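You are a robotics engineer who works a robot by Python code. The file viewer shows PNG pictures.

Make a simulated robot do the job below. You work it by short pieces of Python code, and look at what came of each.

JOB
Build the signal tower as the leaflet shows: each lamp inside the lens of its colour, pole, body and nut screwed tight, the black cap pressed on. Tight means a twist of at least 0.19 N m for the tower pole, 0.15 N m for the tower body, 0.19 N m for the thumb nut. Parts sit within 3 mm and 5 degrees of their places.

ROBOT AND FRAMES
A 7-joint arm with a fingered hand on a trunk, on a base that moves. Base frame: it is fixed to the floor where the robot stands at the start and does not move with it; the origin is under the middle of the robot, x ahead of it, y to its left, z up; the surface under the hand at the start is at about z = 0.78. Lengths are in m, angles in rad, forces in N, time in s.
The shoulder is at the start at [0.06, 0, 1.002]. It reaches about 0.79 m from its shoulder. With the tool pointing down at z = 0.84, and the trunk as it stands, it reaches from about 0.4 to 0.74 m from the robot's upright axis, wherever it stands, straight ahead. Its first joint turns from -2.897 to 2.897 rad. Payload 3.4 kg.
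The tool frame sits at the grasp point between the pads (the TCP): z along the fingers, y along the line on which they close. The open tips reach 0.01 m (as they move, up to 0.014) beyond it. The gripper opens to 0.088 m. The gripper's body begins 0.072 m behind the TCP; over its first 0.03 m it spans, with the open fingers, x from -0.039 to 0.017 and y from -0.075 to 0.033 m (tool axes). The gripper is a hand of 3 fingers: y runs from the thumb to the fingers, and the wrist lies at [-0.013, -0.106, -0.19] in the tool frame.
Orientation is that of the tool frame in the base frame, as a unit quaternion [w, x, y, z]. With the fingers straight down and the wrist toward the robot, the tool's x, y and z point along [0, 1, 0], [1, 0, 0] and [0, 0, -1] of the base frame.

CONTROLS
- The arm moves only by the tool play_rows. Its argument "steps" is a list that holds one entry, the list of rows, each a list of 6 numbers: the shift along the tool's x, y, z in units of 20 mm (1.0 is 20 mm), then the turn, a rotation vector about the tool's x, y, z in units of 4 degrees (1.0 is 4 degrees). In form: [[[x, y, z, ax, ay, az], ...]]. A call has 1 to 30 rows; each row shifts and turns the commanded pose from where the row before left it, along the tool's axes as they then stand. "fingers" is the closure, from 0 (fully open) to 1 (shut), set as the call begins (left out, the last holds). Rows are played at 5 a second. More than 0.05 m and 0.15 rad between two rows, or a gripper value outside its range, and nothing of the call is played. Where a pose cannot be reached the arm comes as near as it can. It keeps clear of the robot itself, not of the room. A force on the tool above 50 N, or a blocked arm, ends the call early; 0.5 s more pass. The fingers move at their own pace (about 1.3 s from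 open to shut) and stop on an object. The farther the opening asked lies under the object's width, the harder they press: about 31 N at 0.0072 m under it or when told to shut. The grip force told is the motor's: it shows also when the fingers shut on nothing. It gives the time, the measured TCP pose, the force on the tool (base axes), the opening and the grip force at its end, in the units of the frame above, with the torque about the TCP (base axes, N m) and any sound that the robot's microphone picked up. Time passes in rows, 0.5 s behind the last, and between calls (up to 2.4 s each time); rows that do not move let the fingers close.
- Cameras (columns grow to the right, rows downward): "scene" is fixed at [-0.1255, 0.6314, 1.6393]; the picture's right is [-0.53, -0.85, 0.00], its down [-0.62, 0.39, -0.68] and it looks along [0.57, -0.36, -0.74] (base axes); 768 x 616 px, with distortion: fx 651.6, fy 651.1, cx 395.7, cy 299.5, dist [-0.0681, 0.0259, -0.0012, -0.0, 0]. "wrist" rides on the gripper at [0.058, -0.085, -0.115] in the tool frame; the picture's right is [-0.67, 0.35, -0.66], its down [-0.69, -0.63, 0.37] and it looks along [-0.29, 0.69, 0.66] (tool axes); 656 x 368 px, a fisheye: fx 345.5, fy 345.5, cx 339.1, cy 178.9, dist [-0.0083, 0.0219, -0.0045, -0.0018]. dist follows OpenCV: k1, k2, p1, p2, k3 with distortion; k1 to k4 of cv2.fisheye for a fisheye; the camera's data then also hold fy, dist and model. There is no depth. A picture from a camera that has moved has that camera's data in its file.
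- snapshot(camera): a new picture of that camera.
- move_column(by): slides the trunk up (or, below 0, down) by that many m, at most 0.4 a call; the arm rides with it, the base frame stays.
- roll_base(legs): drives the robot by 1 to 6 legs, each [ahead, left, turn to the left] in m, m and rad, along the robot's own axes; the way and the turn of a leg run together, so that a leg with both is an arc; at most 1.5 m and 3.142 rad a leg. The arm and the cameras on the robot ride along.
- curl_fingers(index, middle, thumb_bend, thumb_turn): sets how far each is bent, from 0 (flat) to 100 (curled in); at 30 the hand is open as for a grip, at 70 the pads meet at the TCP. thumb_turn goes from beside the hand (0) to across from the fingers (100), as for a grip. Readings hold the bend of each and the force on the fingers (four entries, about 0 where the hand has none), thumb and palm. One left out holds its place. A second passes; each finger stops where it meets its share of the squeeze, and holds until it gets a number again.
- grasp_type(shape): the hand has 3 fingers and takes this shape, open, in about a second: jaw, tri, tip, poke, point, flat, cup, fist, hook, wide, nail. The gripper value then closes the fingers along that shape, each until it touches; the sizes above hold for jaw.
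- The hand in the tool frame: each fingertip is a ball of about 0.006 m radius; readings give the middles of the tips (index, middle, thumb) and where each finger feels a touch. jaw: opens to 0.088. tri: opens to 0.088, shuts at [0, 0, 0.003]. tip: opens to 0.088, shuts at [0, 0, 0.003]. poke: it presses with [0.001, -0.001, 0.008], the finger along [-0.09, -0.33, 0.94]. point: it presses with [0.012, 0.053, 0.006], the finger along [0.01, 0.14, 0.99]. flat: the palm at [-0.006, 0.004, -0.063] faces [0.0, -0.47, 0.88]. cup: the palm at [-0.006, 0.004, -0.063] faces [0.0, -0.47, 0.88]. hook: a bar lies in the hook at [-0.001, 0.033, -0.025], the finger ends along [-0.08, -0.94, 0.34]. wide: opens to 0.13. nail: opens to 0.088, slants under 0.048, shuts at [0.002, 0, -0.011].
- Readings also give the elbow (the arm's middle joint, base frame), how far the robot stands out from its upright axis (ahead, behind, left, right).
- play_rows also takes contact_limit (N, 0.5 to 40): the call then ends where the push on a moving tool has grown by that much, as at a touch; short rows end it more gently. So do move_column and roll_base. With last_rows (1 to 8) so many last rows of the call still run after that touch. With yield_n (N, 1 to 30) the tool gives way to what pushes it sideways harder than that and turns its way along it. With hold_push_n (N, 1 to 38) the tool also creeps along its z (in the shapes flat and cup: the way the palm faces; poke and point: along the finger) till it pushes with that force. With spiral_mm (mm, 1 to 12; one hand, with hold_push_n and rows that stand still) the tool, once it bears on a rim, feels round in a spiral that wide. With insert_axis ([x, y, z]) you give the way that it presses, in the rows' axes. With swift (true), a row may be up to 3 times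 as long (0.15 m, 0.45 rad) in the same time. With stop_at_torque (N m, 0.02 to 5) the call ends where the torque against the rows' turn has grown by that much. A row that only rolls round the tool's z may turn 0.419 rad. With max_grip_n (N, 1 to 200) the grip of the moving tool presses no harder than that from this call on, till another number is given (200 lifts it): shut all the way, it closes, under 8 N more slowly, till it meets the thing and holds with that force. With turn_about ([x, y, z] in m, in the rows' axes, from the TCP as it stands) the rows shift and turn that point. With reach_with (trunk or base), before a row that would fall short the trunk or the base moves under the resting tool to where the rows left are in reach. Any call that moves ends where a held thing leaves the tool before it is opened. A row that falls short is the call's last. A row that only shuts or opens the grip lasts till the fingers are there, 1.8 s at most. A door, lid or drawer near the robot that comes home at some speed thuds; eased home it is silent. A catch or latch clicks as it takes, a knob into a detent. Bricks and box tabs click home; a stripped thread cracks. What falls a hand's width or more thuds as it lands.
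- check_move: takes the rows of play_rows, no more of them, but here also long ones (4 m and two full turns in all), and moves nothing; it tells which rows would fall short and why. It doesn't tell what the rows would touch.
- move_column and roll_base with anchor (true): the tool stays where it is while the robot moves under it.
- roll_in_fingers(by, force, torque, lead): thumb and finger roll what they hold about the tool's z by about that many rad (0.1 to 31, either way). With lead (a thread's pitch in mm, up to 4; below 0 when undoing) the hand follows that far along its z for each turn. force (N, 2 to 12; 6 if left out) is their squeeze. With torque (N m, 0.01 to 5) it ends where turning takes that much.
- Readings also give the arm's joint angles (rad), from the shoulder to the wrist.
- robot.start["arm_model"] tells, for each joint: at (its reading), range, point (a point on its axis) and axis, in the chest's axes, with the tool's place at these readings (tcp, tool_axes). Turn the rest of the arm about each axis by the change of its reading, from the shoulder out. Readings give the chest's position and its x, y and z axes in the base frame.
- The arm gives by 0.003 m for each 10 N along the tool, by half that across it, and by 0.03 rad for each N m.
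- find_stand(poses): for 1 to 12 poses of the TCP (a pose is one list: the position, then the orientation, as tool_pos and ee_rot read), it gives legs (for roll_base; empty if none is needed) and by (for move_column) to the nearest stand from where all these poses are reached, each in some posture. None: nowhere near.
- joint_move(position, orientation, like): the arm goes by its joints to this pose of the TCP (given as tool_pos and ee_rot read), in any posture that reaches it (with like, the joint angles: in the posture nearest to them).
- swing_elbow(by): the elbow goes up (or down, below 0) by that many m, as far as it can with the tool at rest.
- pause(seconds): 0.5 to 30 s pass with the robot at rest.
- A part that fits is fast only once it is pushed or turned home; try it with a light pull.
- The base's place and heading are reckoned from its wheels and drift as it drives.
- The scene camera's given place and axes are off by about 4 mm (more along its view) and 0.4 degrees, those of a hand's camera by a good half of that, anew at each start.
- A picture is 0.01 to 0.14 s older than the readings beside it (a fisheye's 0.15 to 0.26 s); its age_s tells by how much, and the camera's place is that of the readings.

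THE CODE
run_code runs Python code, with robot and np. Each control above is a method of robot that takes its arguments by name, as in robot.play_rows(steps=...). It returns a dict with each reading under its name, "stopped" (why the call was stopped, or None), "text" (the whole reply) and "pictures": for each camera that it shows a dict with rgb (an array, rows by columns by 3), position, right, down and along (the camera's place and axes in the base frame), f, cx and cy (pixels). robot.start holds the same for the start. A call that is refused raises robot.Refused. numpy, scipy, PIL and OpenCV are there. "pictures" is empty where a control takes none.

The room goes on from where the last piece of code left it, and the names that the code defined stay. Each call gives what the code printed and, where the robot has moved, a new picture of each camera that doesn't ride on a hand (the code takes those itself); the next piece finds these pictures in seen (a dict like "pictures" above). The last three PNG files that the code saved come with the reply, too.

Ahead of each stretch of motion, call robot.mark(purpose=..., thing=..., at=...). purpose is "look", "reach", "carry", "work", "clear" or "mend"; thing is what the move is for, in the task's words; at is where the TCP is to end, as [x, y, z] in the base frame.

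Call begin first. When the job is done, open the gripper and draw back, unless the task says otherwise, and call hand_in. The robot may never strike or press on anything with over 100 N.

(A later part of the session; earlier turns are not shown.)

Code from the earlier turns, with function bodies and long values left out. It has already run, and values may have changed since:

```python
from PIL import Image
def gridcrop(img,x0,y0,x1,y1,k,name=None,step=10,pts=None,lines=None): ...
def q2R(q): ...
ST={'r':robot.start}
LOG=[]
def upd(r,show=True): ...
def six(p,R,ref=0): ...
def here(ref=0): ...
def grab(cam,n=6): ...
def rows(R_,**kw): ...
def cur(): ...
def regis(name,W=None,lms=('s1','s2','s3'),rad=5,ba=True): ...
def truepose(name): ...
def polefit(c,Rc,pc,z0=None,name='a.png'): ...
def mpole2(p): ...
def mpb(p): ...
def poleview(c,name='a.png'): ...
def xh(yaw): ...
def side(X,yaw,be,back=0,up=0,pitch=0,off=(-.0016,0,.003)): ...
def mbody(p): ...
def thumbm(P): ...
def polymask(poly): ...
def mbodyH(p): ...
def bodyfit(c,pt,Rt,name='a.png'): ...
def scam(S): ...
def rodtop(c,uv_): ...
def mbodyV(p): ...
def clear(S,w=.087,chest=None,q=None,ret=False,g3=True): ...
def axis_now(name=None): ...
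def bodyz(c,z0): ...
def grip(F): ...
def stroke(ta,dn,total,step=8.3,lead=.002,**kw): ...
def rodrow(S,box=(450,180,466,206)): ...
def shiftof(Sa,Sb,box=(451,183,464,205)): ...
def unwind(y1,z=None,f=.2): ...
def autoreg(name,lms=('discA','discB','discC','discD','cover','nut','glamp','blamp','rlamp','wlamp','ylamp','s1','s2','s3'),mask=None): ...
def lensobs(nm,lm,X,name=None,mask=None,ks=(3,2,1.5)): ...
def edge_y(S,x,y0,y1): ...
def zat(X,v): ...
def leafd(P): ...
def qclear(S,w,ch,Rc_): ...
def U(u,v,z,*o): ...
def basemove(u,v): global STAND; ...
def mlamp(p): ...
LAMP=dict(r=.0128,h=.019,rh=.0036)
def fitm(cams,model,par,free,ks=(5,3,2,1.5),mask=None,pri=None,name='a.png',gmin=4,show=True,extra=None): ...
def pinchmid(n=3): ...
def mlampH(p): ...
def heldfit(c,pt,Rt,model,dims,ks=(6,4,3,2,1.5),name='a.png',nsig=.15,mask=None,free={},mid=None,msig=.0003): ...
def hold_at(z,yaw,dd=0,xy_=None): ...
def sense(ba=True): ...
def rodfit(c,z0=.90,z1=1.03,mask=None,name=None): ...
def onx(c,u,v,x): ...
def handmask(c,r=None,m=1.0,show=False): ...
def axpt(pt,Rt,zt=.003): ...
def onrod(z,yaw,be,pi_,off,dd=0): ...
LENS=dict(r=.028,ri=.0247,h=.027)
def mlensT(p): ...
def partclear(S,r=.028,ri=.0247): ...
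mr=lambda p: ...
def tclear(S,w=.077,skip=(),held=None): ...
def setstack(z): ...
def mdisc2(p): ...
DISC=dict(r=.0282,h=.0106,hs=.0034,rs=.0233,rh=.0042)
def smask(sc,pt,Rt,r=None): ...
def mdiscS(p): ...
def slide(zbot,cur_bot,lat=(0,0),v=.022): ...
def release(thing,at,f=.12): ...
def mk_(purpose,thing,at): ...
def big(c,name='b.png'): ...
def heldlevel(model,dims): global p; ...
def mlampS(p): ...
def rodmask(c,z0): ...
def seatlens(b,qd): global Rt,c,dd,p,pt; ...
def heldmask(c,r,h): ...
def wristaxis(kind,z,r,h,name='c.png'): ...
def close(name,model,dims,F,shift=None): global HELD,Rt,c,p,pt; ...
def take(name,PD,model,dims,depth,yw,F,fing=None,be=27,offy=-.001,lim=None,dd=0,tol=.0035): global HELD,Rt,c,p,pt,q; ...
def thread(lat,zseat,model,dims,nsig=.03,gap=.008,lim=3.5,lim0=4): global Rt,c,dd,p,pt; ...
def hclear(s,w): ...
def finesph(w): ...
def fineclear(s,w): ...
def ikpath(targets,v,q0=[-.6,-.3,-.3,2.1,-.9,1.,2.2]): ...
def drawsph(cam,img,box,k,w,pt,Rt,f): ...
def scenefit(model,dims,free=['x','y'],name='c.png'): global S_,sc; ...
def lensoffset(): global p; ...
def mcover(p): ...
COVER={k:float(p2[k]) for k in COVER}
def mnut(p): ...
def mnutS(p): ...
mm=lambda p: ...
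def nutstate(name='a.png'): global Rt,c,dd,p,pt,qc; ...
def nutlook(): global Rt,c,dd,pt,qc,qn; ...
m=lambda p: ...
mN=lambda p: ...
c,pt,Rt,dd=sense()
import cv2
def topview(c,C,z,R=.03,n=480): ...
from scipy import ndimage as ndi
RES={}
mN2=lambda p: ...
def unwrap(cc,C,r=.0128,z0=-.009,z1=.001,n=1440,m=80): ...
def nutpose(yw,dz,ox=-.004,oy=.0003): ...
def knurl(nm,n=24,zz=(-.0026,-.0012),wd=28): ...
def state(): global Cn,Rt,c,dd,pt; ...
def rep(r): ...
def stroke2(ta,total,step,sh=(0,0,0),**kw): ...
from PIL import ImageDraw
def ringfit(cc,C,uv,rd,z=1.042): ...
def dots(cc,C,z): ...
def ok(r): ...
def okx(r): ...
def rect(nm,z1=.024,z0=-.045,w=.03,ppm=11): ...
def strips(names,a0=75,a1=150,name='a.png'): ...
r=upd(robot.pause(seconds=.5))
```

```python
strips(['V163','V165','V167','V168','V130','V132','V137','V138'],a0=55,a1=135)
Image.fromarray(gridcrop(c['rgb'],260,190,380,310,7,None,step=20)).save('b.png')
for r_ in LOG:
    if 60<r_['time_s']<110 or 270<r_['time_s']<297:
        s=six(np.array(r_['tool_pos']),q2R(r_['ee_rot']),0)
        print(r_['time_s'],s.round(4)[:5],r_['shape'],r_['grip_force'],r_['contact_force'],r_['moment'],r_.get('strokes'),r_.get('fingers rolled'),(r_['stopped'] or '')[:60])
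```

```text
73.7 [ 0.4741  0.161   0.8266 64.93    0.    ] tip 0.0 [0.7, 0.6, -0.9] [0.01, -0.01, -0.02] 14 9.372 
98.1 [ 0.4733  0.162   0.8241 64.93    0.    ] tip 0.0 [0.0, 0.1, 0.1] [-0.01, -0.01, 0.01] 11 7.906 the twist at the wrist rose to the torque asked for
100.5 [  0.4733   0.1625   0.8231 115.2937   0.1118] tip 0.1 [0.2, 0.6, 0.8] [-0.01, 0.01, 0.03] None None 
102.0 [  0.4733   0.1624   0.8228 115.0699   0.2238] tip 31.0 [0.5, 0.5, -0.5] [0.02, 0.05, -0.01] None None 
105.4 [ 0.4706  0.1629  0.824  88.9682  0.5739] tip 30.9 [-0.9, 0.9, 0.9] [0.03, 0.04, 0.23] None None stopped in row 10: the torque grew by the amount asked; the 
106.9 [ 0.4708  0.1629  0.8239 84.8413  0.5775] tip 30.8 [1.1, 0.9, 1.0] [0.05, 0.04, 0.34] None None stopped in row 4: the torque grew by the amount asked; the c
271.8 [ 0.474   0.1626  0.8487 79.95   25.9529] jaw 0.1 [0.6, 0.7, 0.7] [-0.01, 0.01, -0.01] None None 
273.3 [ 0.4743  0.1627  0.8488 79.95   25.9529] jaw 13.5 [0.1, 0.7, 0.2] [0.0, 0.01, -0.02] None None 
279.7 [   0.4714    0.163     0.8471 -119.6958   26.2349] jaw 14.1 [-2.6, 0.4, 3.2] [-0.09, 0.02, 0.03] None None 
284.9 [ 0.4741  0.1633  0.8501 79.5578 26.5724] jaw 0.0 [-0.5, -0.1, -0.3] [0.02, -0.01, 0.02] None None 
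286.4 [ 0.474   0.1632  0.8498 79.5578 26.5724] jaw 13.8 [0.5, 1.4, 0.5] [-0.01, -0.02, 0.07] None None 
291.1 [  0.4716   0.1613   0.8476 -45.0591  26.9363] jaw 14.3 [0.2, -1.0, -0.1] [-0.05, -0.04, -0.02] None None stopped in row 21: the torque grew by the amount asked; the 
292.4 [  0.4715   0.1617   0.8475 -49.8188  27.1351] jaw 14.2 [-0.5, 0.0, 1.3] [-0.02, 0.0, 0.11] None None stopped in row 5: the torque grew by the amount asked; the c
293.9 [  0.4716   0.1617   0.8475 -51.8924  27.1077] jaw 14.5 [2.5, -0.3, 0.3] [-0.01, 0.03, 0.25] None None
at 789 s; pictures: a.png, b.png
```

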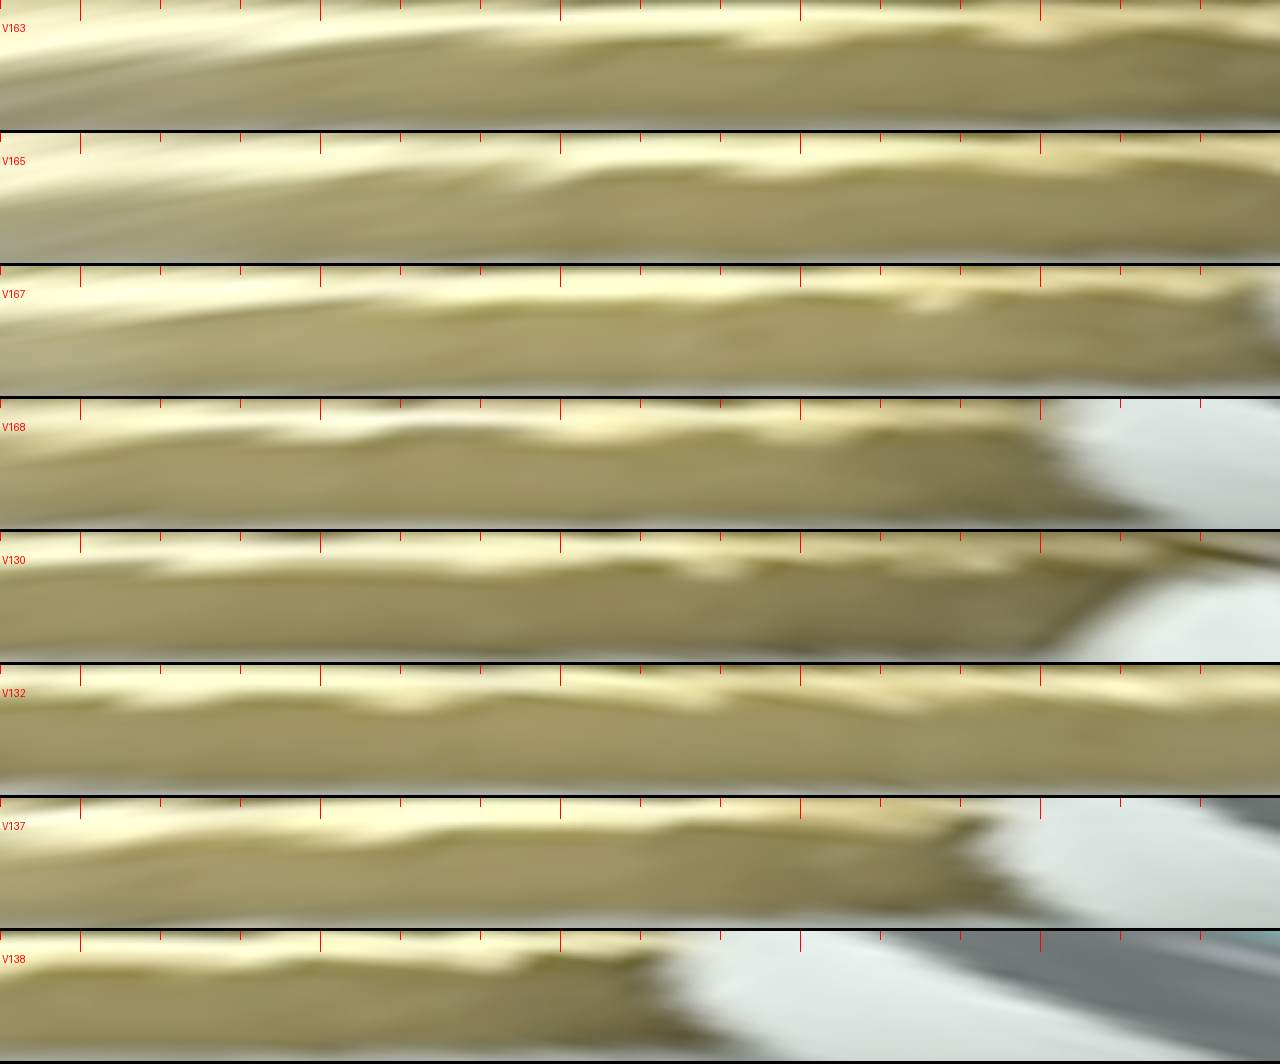

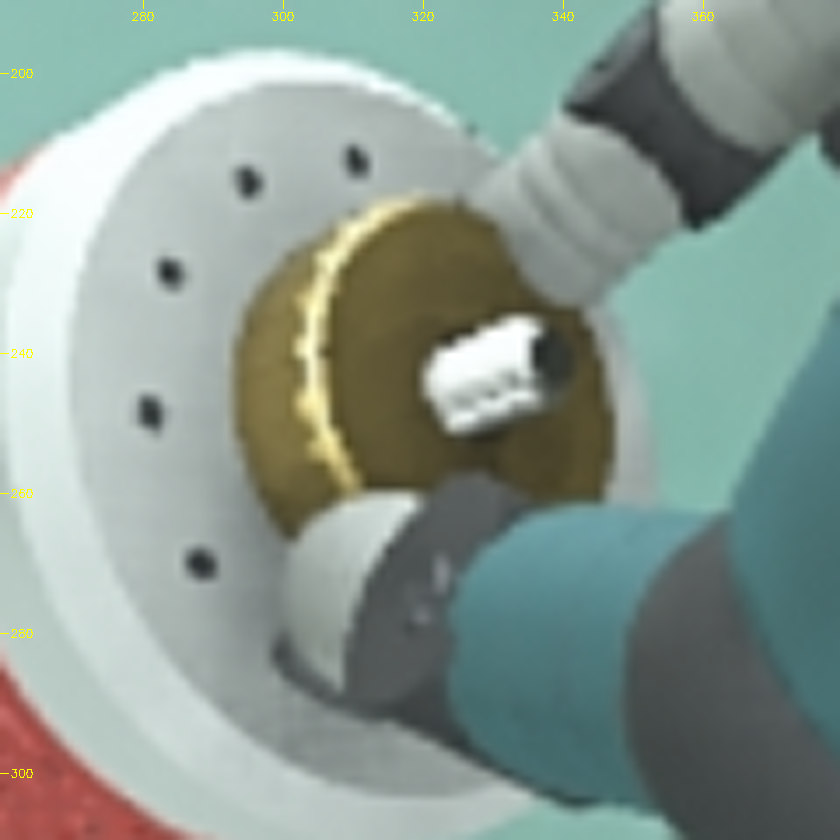

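```python
def meanM(n=4):
    M=[];F=[]
    for i in range(n):
        r=robot.pause(seconds=.5);ST['r']=r;LOG.append(r);R_=q2R(r['ee_rot']);M.append(R_.T@np.array(r['moment']));F.append(R_.T@np.array(r['mean force']))
    print('  M',np.mean(M,0).round(3),np.array(M)[:,2].round(2),'F',np.mean(F,0).round(1),r['finger forces'],r['fingertips'],r.get('touch'));return r
r=meanM(2)
r=rows([[0]*6],max_grip_n=17);r=meanM(3)
```

```text
M [-0.003  0.001 -0.165] [-0.17 -0.16] F [ 0.3  1.  -0.2] [28.6, 0.1, 0.1, 0.1, 27.7, 0.0] [[0.0, 0.0158, 0.0037], [-0.0072, -0.0016, -0.0491], [-0.0012, -0.0157, 0.0018]] [[0.0003, 0.0137, 0.0031], None, [-0.0003, -0.012, 0.0021]]
t 790.8 p [0.4682, 0.1584, 1.0517] yaw -40.1 up [ 0.004  0.03  -1.   ] F [-2.2, -4.5, -0.1] M [-0.05, -0.03, -0.03] w 0.0187 17.3 stop None
  M [-0.006 -0.039  0.039] [0.04 0.06 0.02] F [-5.5  1.2  0. ] [16.1, 0.1, 0.0, 0.1, 15.1, 0.0] [[0.0036, 0.014, 0.0043], [-0.0072, -0.0016, -0.0491], [0.0039, -0.0137, 0.0023]] [[0.0037, 0.013, 0.0045], None, [0.0037, -0.012, 0.0023]]
at 793 s; pictures: scene
```

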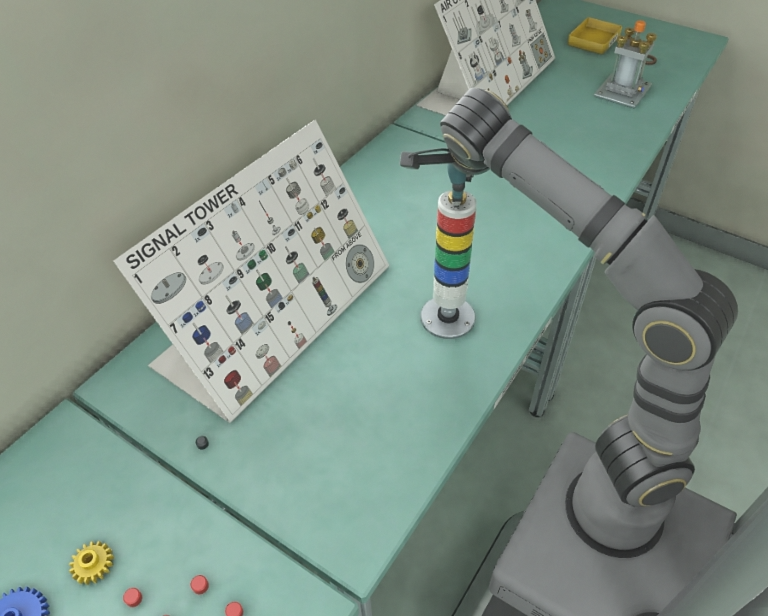

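```python
state();Image.fromarray(gridcrop(c['rgb'],260,190,380,310,7,None,step=20)).save('b.png');strips(['V165','V167','V168',ST['nm']],a0=55,a1=135);print(ST['r']['text'])
```

```text
V169 ['s1', 's3'] dd [-0.0003 -0.0001  0.     -0.0098 -0.0309  0.0207]
V169 5 dots phase -2.8 knurl [13.19  0.02] nut in tool [ 0.0031 -0.0011  0.0001] by dots [ 0.0029 -0.0007  0.0006]
time_s: 792.6
tool_pos: [0.4695, 0.1583, 1.0506]
ee_rot: [0.013, 0.907, 0.421, 0.007]
contact_force: [-2.6, -5.4, 0.2]
mean force: [-3.09, -5.17, -0.1]
moment: [0.01, 0.04, -0.02]
grip_width: 0.0189
grip_force: 16.9
shape: tip
bend: [62.0, 100.0, 61.0, 99.0]
finger forces: [16.1, 0.1, 0.0, 0.1, 15.1, 0.0]
fingertips: [[0.0036, 0.014, 0.0043], [-0.0072, -0.0016, -0.0491], [0.0039, -0.0137, 0.0023]]
touch: [[0.0037, 0.013, 0.0045], -, [0.0037, -0.012, 0.0023]]
joint angles: [-0.819, -0.014, -0.934, 1.285, -0.572, 1.48, 0.955]
elbow: [0.1009, 0.1314, 1.1106]
trunk travel left (down, up): [-0.328, 0.262]
robot x, y, heading: [0.0189, 0.1, 0.431]
stands out: [0.465, 0.27, 0.277, 0.278]
chest position: [0.016, 0.1001, 0.855]
chest axes: [[0.9082, 0.4185, 0.0011], [-0.4185, 0.9082, 0.0], [-0.001, -0.0005, 1.0]]
at 793 s; pictures: b.png, a.png
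```

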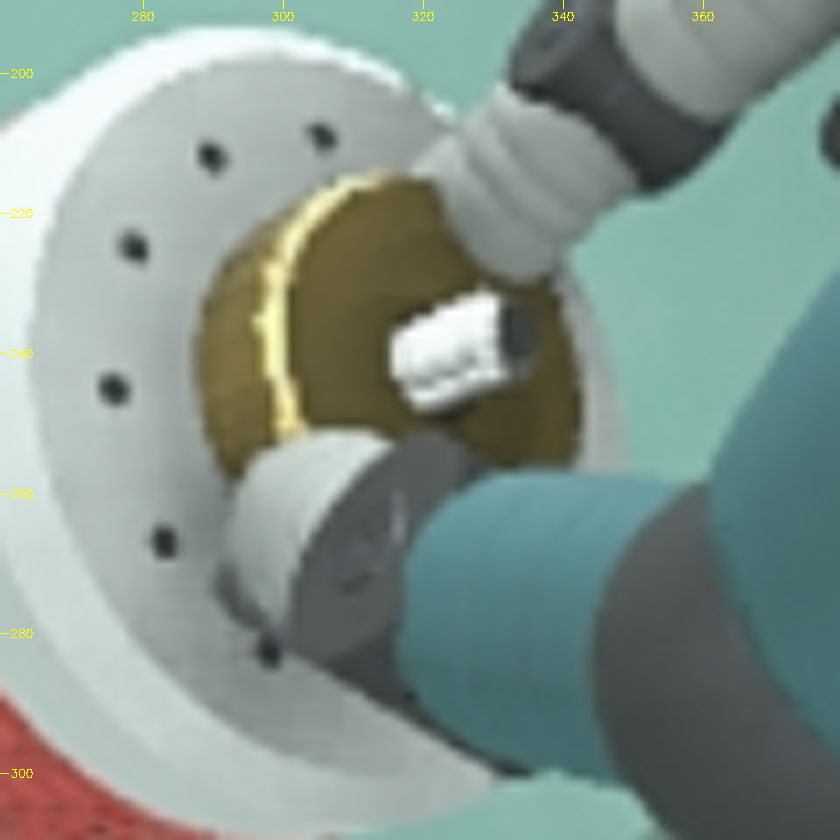

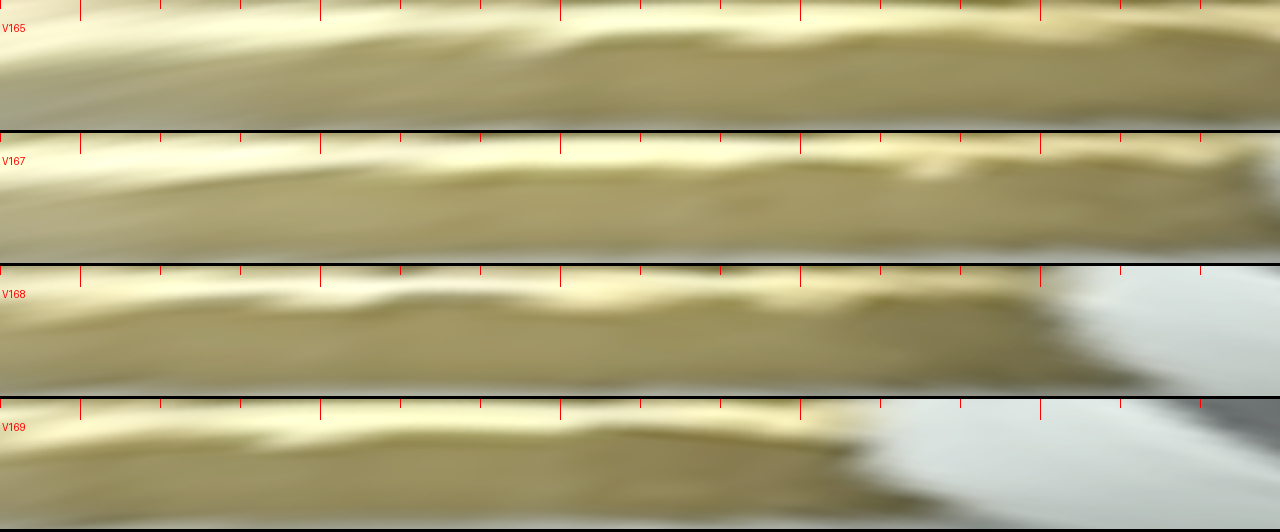

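```python
r=rows([[0,0,-.0005/.02,1.1/4,0,0],[0]*6,[0]*6,[0]*6],fingers=.655,max_grip_n=200,turn_about=[0,0,.005]);rep(r)
r=upd(robot.pause(seconds=.5));rep(r);state()
```

```text
t 794.7 p [0.4704, 0.1612, 1.0517] yaw -40.0 up [-0.001  0.011 -1.   ] F [-0.1, 0.1, 0.3] M [0.01, 0.05, 0.0] w 0.0311 0.0 stop None
   Ftool [-0.5  0.4 -0.7] Mtool [ 0.04 -0.02 -0.  ] [[0.0058, 0.0213, 0.0034], [-0.0072, -0.0016, -0.0491], [0.0051, -0.0198, 0.0018]] [0.3, 0.1, 0.1, 0.0, 0.1, 0.0] [[0.009, 0.0221, 0.0116], None, None]
t 795.2 p [0.4705, 0.1611, 1.0517] yaw -40.0 up [-0.001  0.011 -1.   ] F [0.6, -0.1, -0.1] M [0.02, -0.02, 0.0] w 0.032 0.0 stop None
   Ftool [-0.  -0.3 -0.3] Mtool [-0.    0.03  0.  ] [[0.0058, 0.0213, 0.0034], [-0.0072, -0.0016, -0.0491], [0.0051, -0.0198, 0.0018]] [0.0, 0.0, 0.0, 0.1, 0.1, 0.1] None
V170 ['s1', 's3'] dd [ 0.0001 -0.0002  0.0001  0.0022 -0.0121 -0.0235]
V170 5 dots phase -3.0 knurl [0.59 0.09] nut in tool [-0.0005 -0.0004  0.0006] by dots [-0.0005 -0.0004  0.0006]
at 796 s; pictures: scene
```

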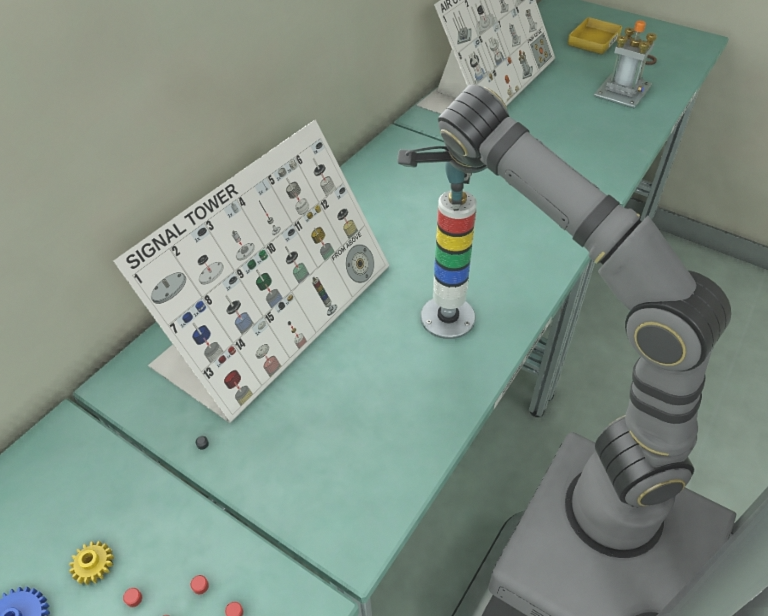

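```python
r=rows([[-.0004/.02,-.0005/.02,-.0005/.02,0,0,0]])
r=upd(robot.grasp_type(shape='tip'));rep(r)
ft=np.array(r['fingertips'])
if abs(ft[0,0])<.002 and abs(ft[2,0])<.002:
    r=upd(robot.roll_in_fingers(by=6.3,force=12,torque=.25,lead=.05));print(r['text'])
state()
```

```text
t 796.4 p [0.4697, 0.1608, 1.0527] yaw -40.0 up [-0.001  0.011 -1.   ] F [0.3, -0.5, 0.8] M [-0.03, 0.02, 0.01] w 0.0314 0.0 stop None
t 797.3 p [0.4696, 0.1609, 1.0528] yaw -40.0 up [-0.001  0.011 -1.   ] F [0.7, 0.2, 0.0] M [-0.01, -0.04, -0.01] w 0.08 0.1 stop None
   Ftool [0.6 0.4 0. ] Mtool [-0.04  0.02  0.01] [[0.0001, 0.0461, 0.0035], [-0.007, -0.0033, -0.0401], [0.0001, -0.0486, 0.0017]] [0.1, 0.1, 0.0, 0.1, 0.1, 0.0] None
t 832.1 p [0.4695, 0.1607, 1.0525] yaw -39.9 up [ 0.003  0.008 -1.   ] F [-0.4, 0.4, -0.4] M [-0.03, -0.01, -0.01] w 0.0269 0.1 stop None
time_s: 832.1
tool_pos: [0.4695, 0.1607, 1.0525]
ee_rot: [0.003, 0.906, 0.423, 0.003]
contact_force: [-0.4, 0.4, -0.4]
mean force: [0.33, -0.19, 0.12]
moment: [-0.03, -0.01, -0.01]
grip_width: 0.0269
grip_force: 0.1
shape: tip
bend: [57.0, 95.0, 61.0, 100.0]
finger forces: [0.0, 0.0, 0.0, 0.0, 0.1, 0.0]
fingertips: [[0.0062, 0.0198, 0.0031], [-0.0063, -0.0016, -0.0422], [-0.0073, -0.0179, 0.0025]]
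joint angles: [-0.798, 0.017, -0.953, 1.251, -0.513, 1.489, 0.916]
elbow: [0.1046, 0.138, 1.1153]
trunk travel left (down, up): [-0.328, 0.262]
robot x, y, heading: [0.0189, 0.1, 0.431]
stands out: [0.469, 0.27, 0.277, 0.278]
chest position: [0.0165, 0.1009, 0.8554]
chest axes: [[0.9082, 0.4185, 0.0004], [-0.4185, 0.9082, -0.0005], [-0.0006, 0.0002, 1.0]]
fingers rolled: 6.318
strokes: 15
V171 ['s1', 's3'] dd [-0.0002 -0.0002  0.0001 -0.0093 -0.0432  0.0032]
V171 6 dots phase -3.1 knurl [1.88 0.09] nut in tool [0.     0.0006 0.001 ] by dots [0.     0.0006 0.001 ]
at 832 s; pictures: scene
```

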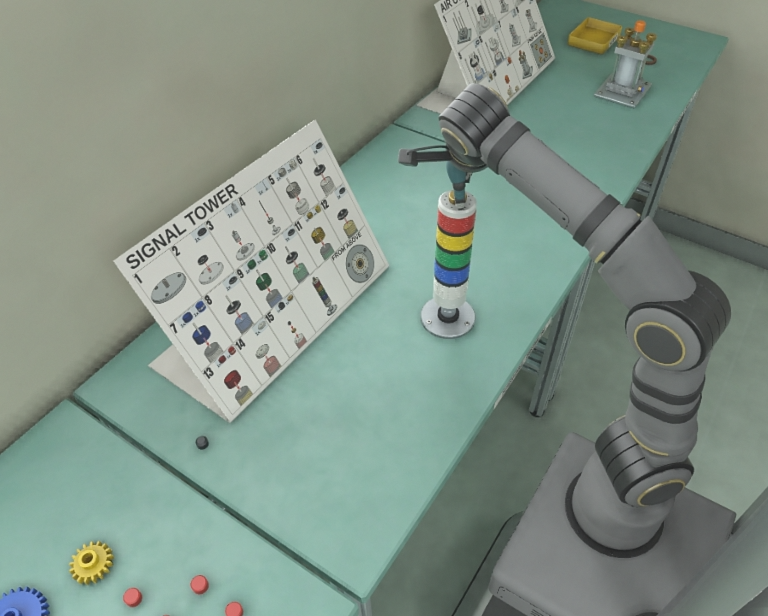

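```python
def protr(nm):
    im=rect(nm).astype(float);G=im.mean(2);cc,C=RES[nm][:2];v=C-cc['position'];k=-v[2]/np.linalg.norm(v[:2])
    col=G[:,330-14:330+2].mean(1);zz=np.linspace(24,-45,len(col))
    def edge(za,zb,sg):
        m=(zz<za)&(zz>zb);g=np.gradient(ndi.gaussian_filter1d(col,2))*sg;g=np.where(m,np.clip(g,0,None),0);i=g.argmax();w=g[i-7:i+8]**2;return (w*zz[i-7:i+8]).sum()/w.sum()
    a,b=edge(9,1,1)+2.4*k,edge(-11,-18,1)+11.8*k;print(nm,'protrusion index %.2f'%(a-b))
for nm in ['V129','V130','V132','V138','V168','V169','V170','V171']:protr(nm)
Image.fromarray(np.hstack([rect(n)[:,130:530] for n in ['V129','V130','V170','V171']])).save('a.png')
strips(['V168','V170','V171'],a0=55,a1=135,name='b.png')
```

```text
V129 protrusion index 9.79
V130 protrusion index 10.69
V132 protrusion index 10.53
V138 protrusion index 10.63
V168 protrusion index 10.32
V169 protrusion index 10.45
V170 protrusion index 10.31
V171 protrusion index 10.39
at 832 s; pictures: a.png, b.png
```

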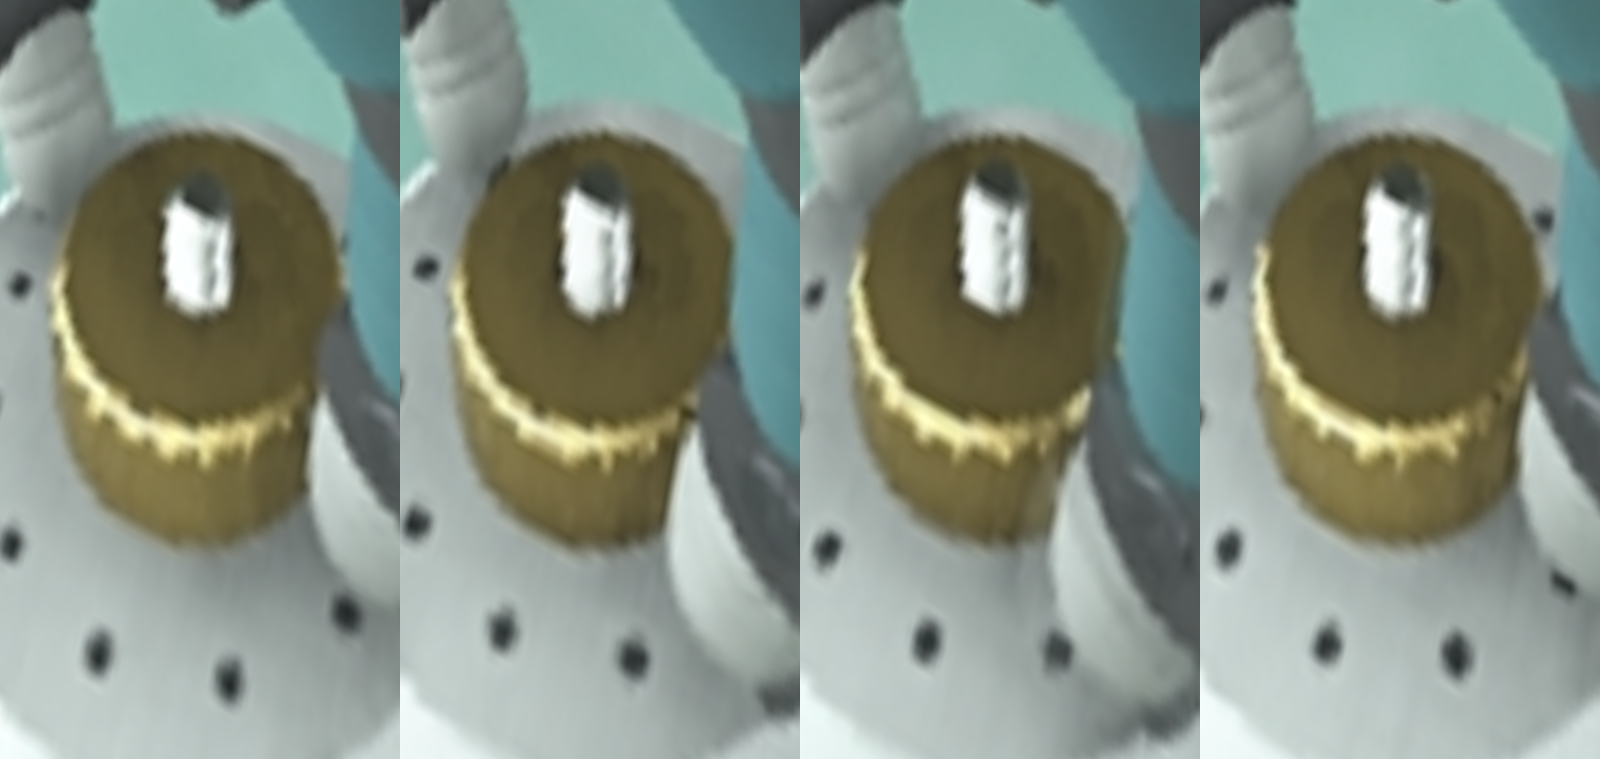

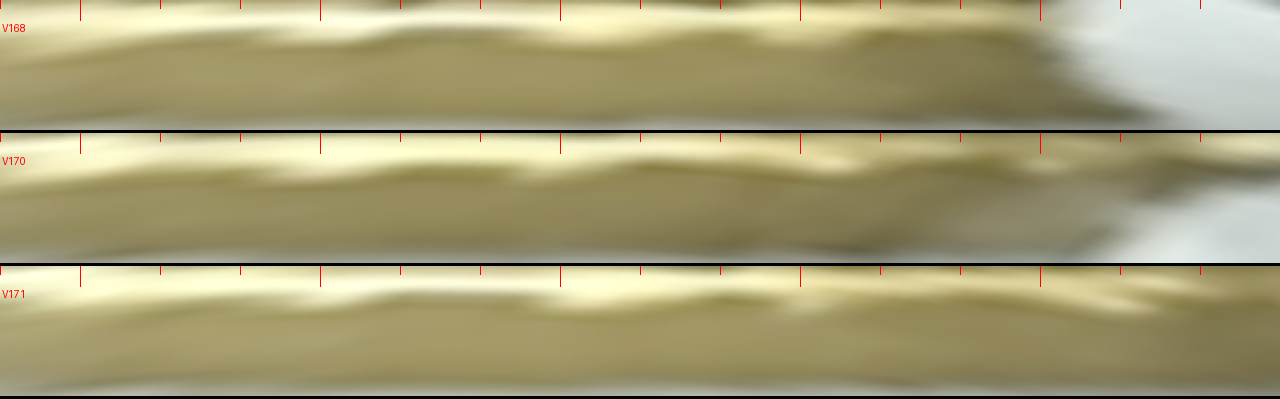

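```python
ims=[]
for nm in ['V129','V130','V131','V132','V138','V160','V168','V171','V133','V149','V155','V139']:
    cc,C=RES[nm][:2];T=topview(cc,C,C[2],.0135,340).astype(float).sum(2)
    H=ndi.gaussian_filter(T,4)/ndi.gaussian_filter(T,26)
    m=np.median(T[60:280,60:280]);T2=np.clip(T,m*.75,m*1.25);H=ndi.gaussian_filter(T2,4)/ndi.gaussian_filter(T2,22)
    im=Image.fromarray(np.clip(128+(H-1)*2500,0,255).astype(np.uint8)).convert('RGB');ImageDraw.Draw(im).text((3,3),nm,fill=(255,0,0));ims.append(np.array(im))
Image.fromarray(np.vstack([np.hstack(ims[i:i+4]) for i in(0,4,8)])).save('a.png');print(LAMP,LENS,DISC,COVER)
```

```text
{'r': 0.013, 'h': 0.019, 'rh': 0.0042} {'r': 0.028, 'ri': 0.0247, 'h': 0.027} {'r': 0.0282, 'h': 0.0106, 'hs': 0.0034, 'rs': 0.0233, 'rh': 0.0042} {'r': 0.027857164988479666, 'h': 0.011516390292488049, 'hs': 0.0029557475427346223, 'rs': 0.02486616295938642, 'rh': 0.0034210150986031793}
at 832 s; pictures: a.png
```

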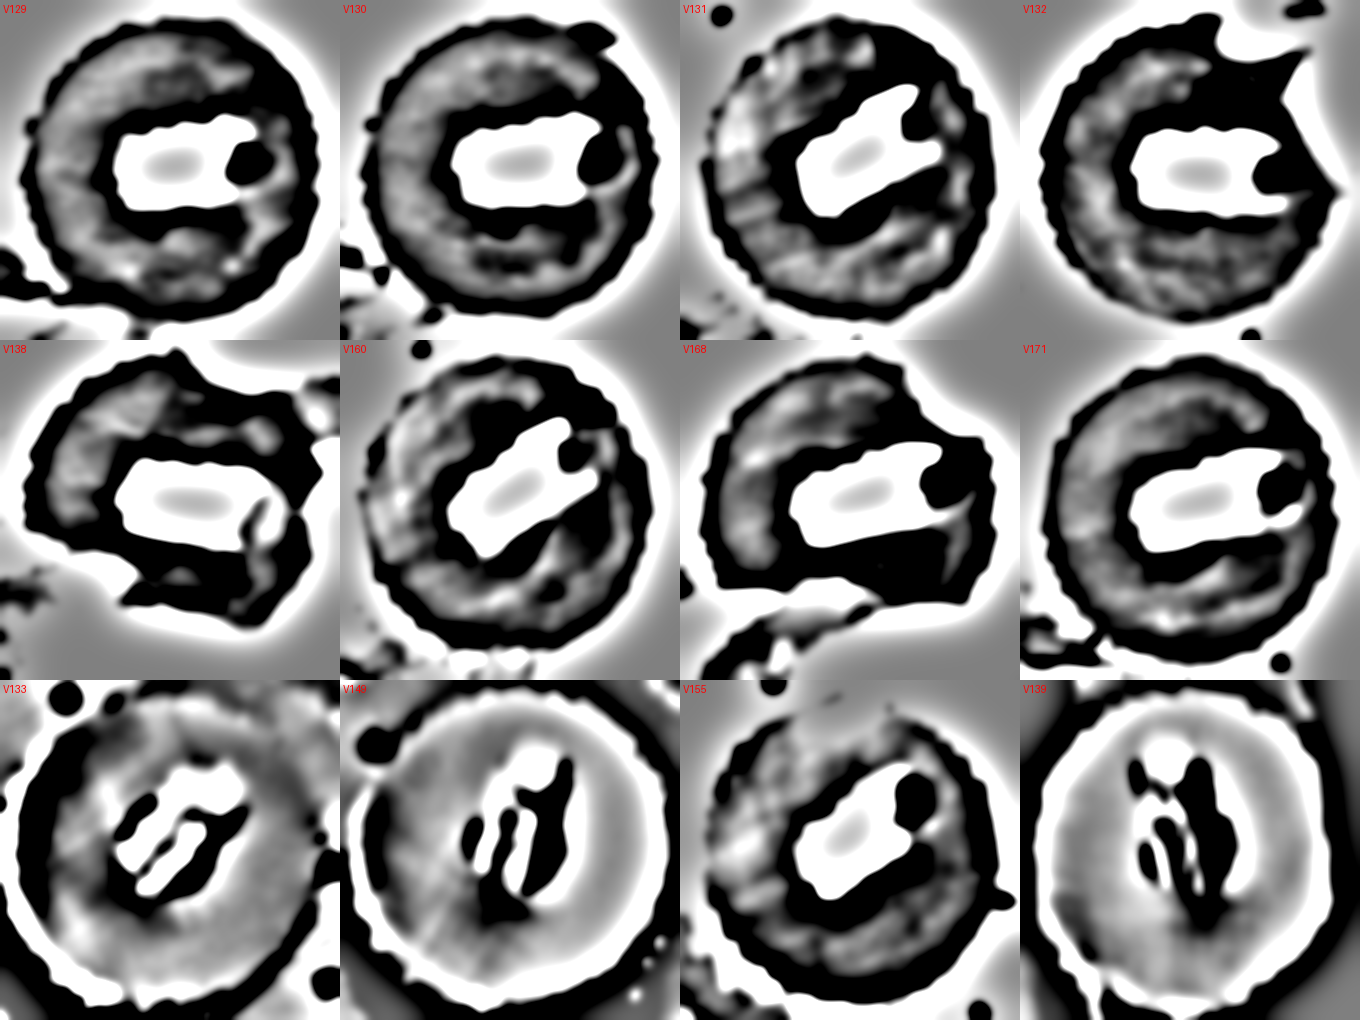

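```python
mk_('work','thumb nut',here(0))
r=rows([[0,.0003/.02,.0002/.02,0,0,0],[0]*6],fingers=.66);rep(r)
ft=np.array(r['fingertips'])
if abs(ft[0,0])<.002 and abs(ft[2,0])<.002:
    r=rows([[0]*6]*3,fingers=1,max_grip_n=18);rep(r);state()
    Fs=[]
    if okx(r):
        for i in range(3):
            r=rows([[0,0,-.0013/.02,0,0,0],[0]*6,[0]*6]);rep(r);state();Fs.append(r['mean force'][2])
            if not okx(r) or (i and Fs[-1]>Fs[-2]-1.2) or (Rt.T@(Cn-pt))[2]>.003:break
```

```text
t 832.7 p [0.4695, 0.1607, 1.0525] yaw -39.9 up [ 0.003  0.008 -1.   ] F [0.4, -0.5, 0.0] M [0.03, -0.01, 0.01] w 0.0305 0.1 stop None
   Ftool [-0.1  0.6  0. ] Mtool [ 0.01  0.03 -0.01] [[0.0006, 0.0206, 0.0028], [-0.0065, -0.0027, -0.0404], [0.0001, -0.0209, 0.0018]] [0.0, 0.0, 0.1, 0.0, 0.0, 0.0] None
t 834.3 p [0.4697, 0.1606, 1.0524] yaw -39.9 up [ 0.003  0.008 -1.   ] F [0.6, 1.2, -0.3] M [0.01, 0.01, -0.01] w 0.0211 18.0 stop None
   Ftool [ 0.1  0.2 -0. ] Mtool [0.01 0.   0.01] [[-0.0005, 0.0171, 0.0034], [-0.0061, -0.0026, -0.0459], [0.0005, -0.0159, 0.0017]] [16.1, 0.0, 0.0, 0.0, 15.7, 0.0] [[0.0005, 0.014, 0.0032], None, [0.0001, -0.0121, 0.0018]]
V172 ['s1', 's3'] dd [-0.0002 -0.0001  0.     -0.0081 -0.0322  0.0158]
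V172 5 dots phase -3.0 knurl [0.27 0.06] nut in tool [-0.0001 -0.0001  0.0008] by dots [-0.0002 -0.      0.0009]
t 835.0 p [0.47, 0.1604, 1.0527] yaw -39.8 up [ 0.002  0.005 -1.   ] F [-0.5, -0.3, -1.4] M [0.03, 0.03, 0.03] w 0.021 17.8 stop None
   Ftool [ 0.2 -0.1  1.4] Mtool [ 0.04  0.   -0.03] [[-0.0005, 0.0171, 0.0034], [-0.0078, -0.0023, -0.0489], [0.0005, -0.0159, 0.0017]] [15.6, 0.1, 0.0, 0.0, 15.9, 0.0] [[0.0005, 0.0136, 0.0025], None, [0.0001, -0.0124, 0.0015]]
V173 ['s1', 's3'] dd [-0.0003 -0.     -0.     -0.0087 -0.0289  0.0256]
V173 5 dots phase -3.0 knurl [0.24 0.09] nut in tool [-0.0002 -0.0002  0.0012] by dots [-0.0003 -0.0002  0.0014]
t 836.0 p [0.47, 0.1599, 1.0567] yaw -39.9 up [ 0.002  0.01  -1.   ] F [0.8, -0.3, 5.3] M [0.0, -0.01, 0.0] w 0.0164 18.2 stop None
   Ftool [-0.3  0.7 -5.2] Mtool [-0.01  0.01  0.  ] [[-0.0001, 0.0119, 0.0019], [-0.0078, -0.0023, -0.0489], [0.0005, -0.0098, 0.0007]] [19.0, 0.1, 0.0, 0.0, 19.5, 0.0] [[-0.0013, 0.0132, 0.0082], None, [-0.0007, -0.0121, 0.0082]]
V174 ['s1', 's3'] dd [-0.0002 -0.0002  0.0001 -0.0058 -0.034  -0.0021]
V174 7 dots phase -3.1 knurl [0.36 0.09] nut in tool [ 0.0007 -0.0009  0.0055] by dots [ 0.0006 -0.0007  0.0057]
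at 836 s; pictures: scene
```

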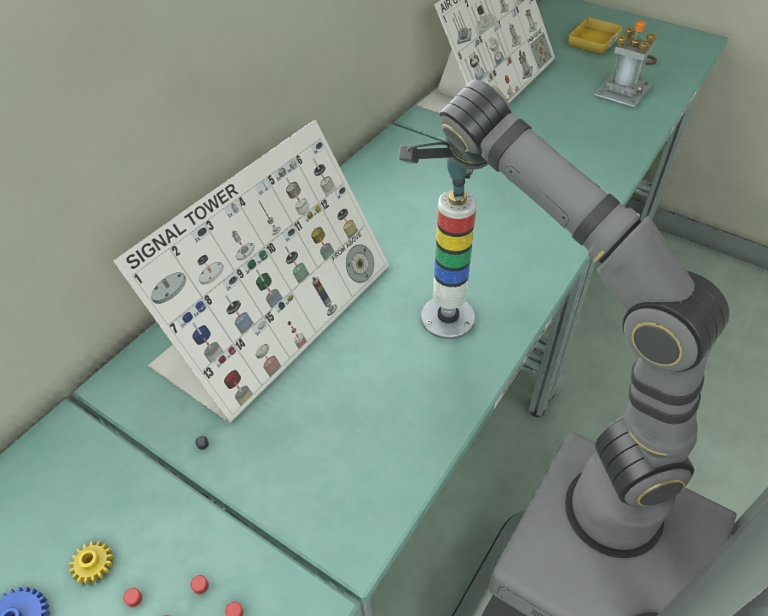

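```python
for r_ in LOG:
    g=r_.get('grip_force',0);F=np.array(r_.get('mean force',r_['contact_force']))
    if g>3 and r_['time_s']<660 and abs(F[2])/(2*g)>.13:
        print(r_['time_s'],r_['shape'],g,r_['contact_force'],r_.get('mean force'),'ratio %.2f'%(abs(F[2])/2/g),r_['tool_pos'],r_['finger forces'],(r_['stopped'] or '')[:50])
print(ST['r']['text'])
Image.fromarray(gridcrop(c['rgb'],260,190,380,310,7,None,step=20)).save('a.png')
S_=grab('scene',6);Image.fromarray(gridcrop(S_['rgb'],430,160,490,225,12,None,step=20)).save('b.png')
print(robot.start['text'][:3000])
```

```text
136.5 jaw 14.2 [3.6, 4.7, -4.6] [3.15, 4.26, -3.87] ratio 0.14 [0.4763, 0.1637, 0.8546] [9.1, 4.0, 0.1, 0.0, 10.7, 0.0] 
137.4 jaw 13.7 [1.6, 3.2, -4.9] [1.47, 3.36, -4.76] ratio 0.17 [0.4764, 0.164, 0.8548] [8.5, 3.8, 0.0, 0.1, 11.1, 0.0] 
226.3 jaw 14.2 [2.8, 1.7, 4.4] None ratio 0.15 [0.4731, 0.1607, 0.8517] [8.4, 4.3, 0.1, 0.0, 15.5, 0.0] 
239.8 jaw 14.0 [-0.2, 1.0, 4.6] None ratio 0.16 [0.4729, 0.1614, 0.8506] [9.0, 5.4, 0.0, 0.0, 14.6, 0.0] 
252.6 jaw 14.0 [1.1, 0.9, 3.7] None ratio 0.13 [0.4715, 0.1646, 0.8484] [7.3, 5.3, 0.0, 0.1, 14.4, 0.0] 
265.7 jaw 14.6 [-1.5, -2.9, 5.1] None ratio 0.17 [0.4735, 0.1646, 0.8495] [10.4, 5.2, 0.0, 0.0, 13.5, 0.1] 
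325.8 tip 7.9 [-2.1, 1.7, 2.3] None ratio 0.15 [0.4743, 0.1635, 0.8756] [7.1, 0.0, 0.0, 0.0, 8.1, 0.0] stopped in row 6: the force on the tool changed by
343.1 tip 8.3 [-0.6, 0.7, 2.5] None ratio 0.15 [0.4747, 0.1599, 0.8827] [7.2, 0.1, 0.0, 0.1, 7.3, 0.0] stopped in row 8: the force on the tool changed by
382.5 tip 7.5 [0.3, 2.1, 2.9] None ratio 0.19 [0.4751, 0.1623, 0.9101] [9.1, 0.0, 0.0, 0.1, 9.2, 0.0] stopped in row 5: the force on the tool changed by
397.8 tip 8.4 [0.2, -0.1, 2.5] None ratio 0.15 [0.4752, 0.1594, 0.9179] [7.2, 0.0, 0.0, 0.0, 7.1, 0.0] stopped in row 8: the force on the tool changed by
406.5 tip 12.0 [-0.2, -0.9, 4.1] [-0.09, 0.02, 3.69] ratio 0.15 [0.359, 0.276, 0.7902] [10.4, 0.0, 0.0, 0.0, 12.6, 0.0] 
434.6 tip 7.9 [-0.4, 0.8, 2.1] None ratio 0.13 [0.4747, 0.1604, 0.9477] [7.4, 0.1, 0.0, 0.0, 7.6, 0.1] stopped in row 5: the force on the tool changed by
516.5 tip 7.7 [0.0, 0.5, 2.3] None ratio 0.15 [0.4694, 0.1594, 0.9899] [7.2, 0.0, 0.1, 0.0, 6.9, 0.0] stopped in row 8: the force on the tool changed by
613.0 tip 7.7 [0.0, -0.5, 2.7] None ratio 0.18 [0.4696, 0.161, 1.0541] [7.6, 0.1, 0.0, 0.1, 7.4, 0.1] 
time_s: 836.0
tool_pos: [0.47, 0.1599, 1.0567]
ee_rot: [0.004, 0.906, 0.423, 0.003]
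contact_force: [0.8, -0.3, 5.3]
mean force: [0.31, -0.61, 5.22]
moment: [0.0, -0.01, 0.0]
grip_width: 0.0164
grip_force: 18.2
shape: tip
bend: [66.0, 100.0, 64.0, 100.0]
finger forces: [19.0, 0.1, 0.0, 0.0, 19.5, 0.0]
fingertips: [[-0.0001, 0.0119, 0.0019], [-0.0078, -0.0023, -0.0489], [0.0005, -0.0098, 0.0007]]
touch: [[-0.0013, 0.0132, 0.0082], -, [-0.0007, -0.0121, 0.0082]]
joint angles: [-0.791, 0.03, -0.958, 1.23, -0.501, 1.494, 0.902]
elbow: [0.1074, 0.1421, 1.1151]
joints allow a turn about the tool's z of: [0.698, -2.269]
trunk travel left (down, up): [-0.328, 0.262]
robot x, y, heading: [0.0189, 0.1, 0.431]
stands out: [0.468, 0.27, 0.277, 0.278]
chest position: [0.0163, 0.1007, 0.8554]
chest axes: [[0.9082, 0.4185, 0.0007], [-0.4185, 0.9082, -0.0005], [-0.0009, 0.0001, 1.0]]
time_s: 0.0
tool_pos: [0.4349, -0.0104, 1.0933]
ee_rot: [0.0, 0.707, 0.707, 0.0]
contact_force: [-0.1, -0.8, 0.8]
moment: [-0.02, 0.0, 0.04]
grip_width: 0.0871
grip_force: 0.0
shape: jaw
bend: [30.0, 30.0, 30.0, 97.0]
finger forces: [0.1, 0.1, 0.0, 0.0, 0.1, 0.1]
fingertips: [[0.0057, 0.0499, 0.0025], [-0.0086, 0.05, 0.0026], [-0.0004, -0.0499, 0.0009]]
joint angles: [0.044, -0.284, -0.033, 1.897, 0.051, 0.887, -0.098]
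elbow: [0.0184, 0.0021, 1.2612]
trunk travel left (down, up): [-0.475, 0.115]
robot x, y, heading: [0.0015, 0.0007, -0.004]
stands out: [0.5, 0.245, 0.263, 0.236]
chest position: [0.0, 0.0005, 1.0001]
chest axes: [[1.0, 0.0, 0.0006], [0.0, 1.0, -0.0005], [-0.0006, 0.0005, 1.0]]
at 836 s; pictures: a.png, b.png
```

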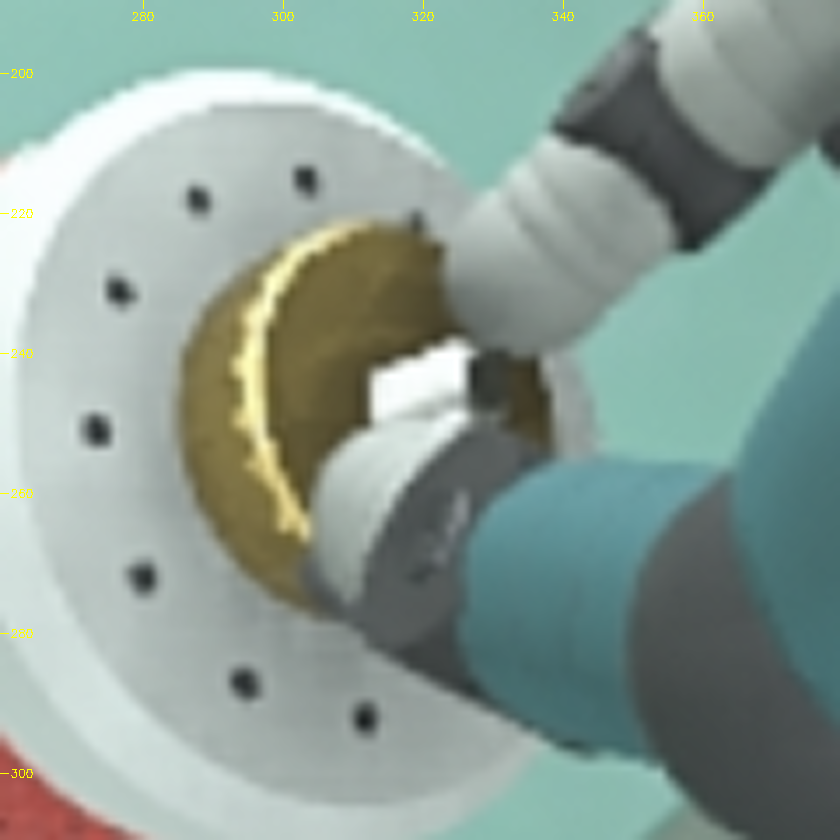

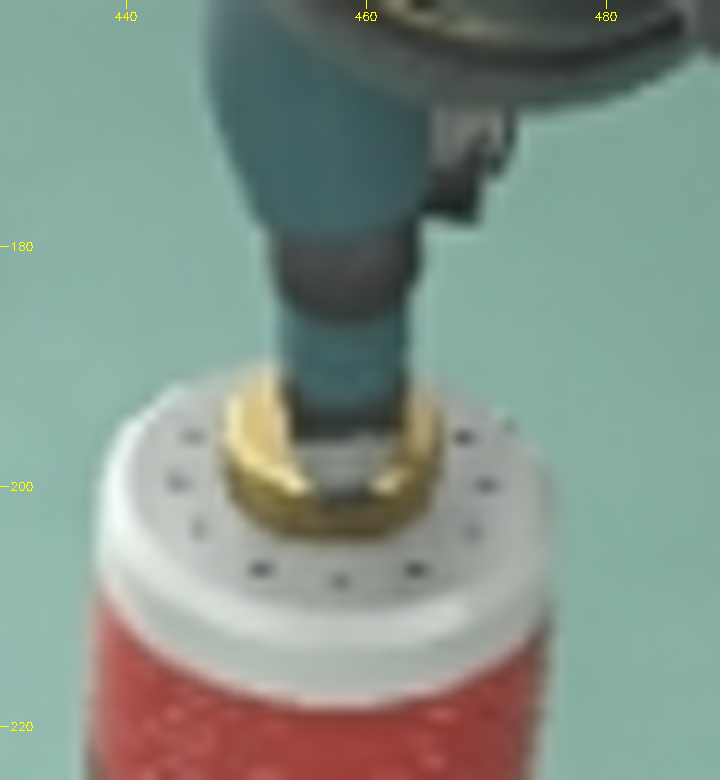

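```python
r=rows([[0]*6]*6,max_grip_n=24,hold_push_n=14);rep(r);state()
```

```text
t 837.4 p [0.4698, 0.1588, 1.0572] yaw -40.1 up [ 0.008  0.017 -1.   ] F [1.0, -2.3, 14.6] M [-0.11, -0.17, -0.03] w 0.0143 24.0 stop None
   Ftool [ -0.4   2.1 -12.3] Mtool [-0.2   0.02  0.03] [[0.0006, 0.0122, 0.0017], [-0.0078, -0.0023, -0.0489], [0.0006, -0.0104, 0.0011]] [30.4, 0.0, 0.0, 0.0, 23.5, 0.1] [[0.0013, 0.0115, 0.0085], None, [0.0001, -0.0119, 0.0087]]
V175 ['s1', 's3'] dd [ 0.      0.0002 -0.0001 -0.0019  0.0199  0.0122]
V175 7 dots phase -3.2 knurl [1.96 0.09] nut in tool [ 0.0019 -0.0009  0.0056] by dots [ 0.0019 -0.0009  0.0055]
at 837 s; pictures: scene
```

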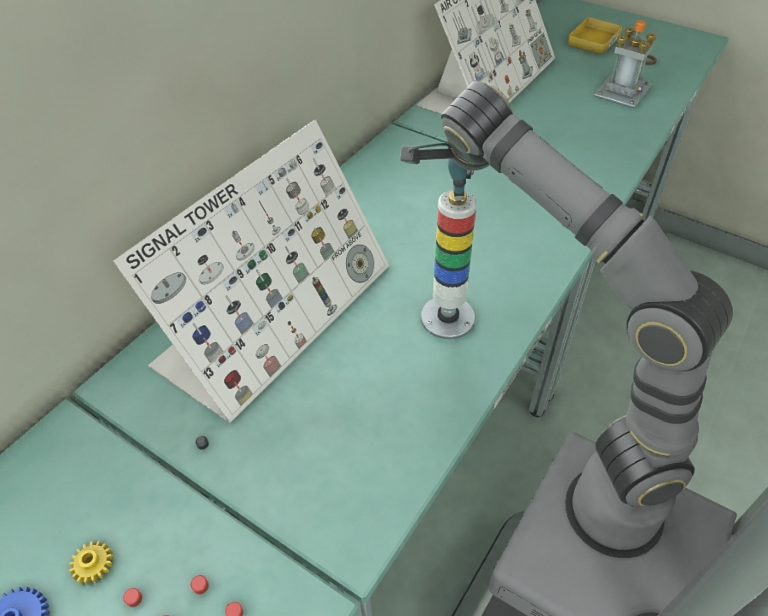

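```python
r=stroke2([.0015,-.0005,.008],14,1.5,stop_at_torque=.25,hold_push_n=6,max_grip_n=28);rep(r)
r=meanM(2);state()
```

```text
t 841.0 p [0.4708, 0.1601, 1.0572] yaw -53.4 up [ 0.004  0.018 -1.   ] F [4.7, -1.6, 6.8] M [-0.16, -0.14, 0.13] w 0.0139 28.1 stop None
   Ftool [ 2.8  4.2 -6.7] Mtool [-0.21  0.02 -0.13] [[0.0017, 0.0114, 0.0019], [-0.0078, -0.0023, -0.0489], [-0.0042, -0.0101, 0.0012]] [34.1, 0.0, 0.1, 0.0, 24.0, 0.0] [[0.0003, 0.0115, 0.0083], None, [-0.0018, -0.0134, 0.0083]]
  M [-0.2    0.022 -0.166] [-0.16 -0.17] F [ 3.3  3.7 -6.9] [34.0, 0.0, 0.0, 0.1, 24.0, 0.1] [[0.0017, 0.0114, 0.0019], [-0.0078, -0.0023, -0.0489], [-0.0042, -0.0101, 0.0012]] [[-0.0002, 0.0125, 0.0078], None, [-0.0025, -0.0135, 0.0075]]
V176 ['s1', 's3'] dd [ 0.0002 -0.0003  0.0001  0.0047 -0.0019 -0.0494]
V176 7 dots phase -3.0 knurl [0.97 0.09] nut in tool [-0.0008 -0.0011  0.0059] by dots [-0.0007 -0.0013  0.0058]
at 842 s; pictures: scene
```

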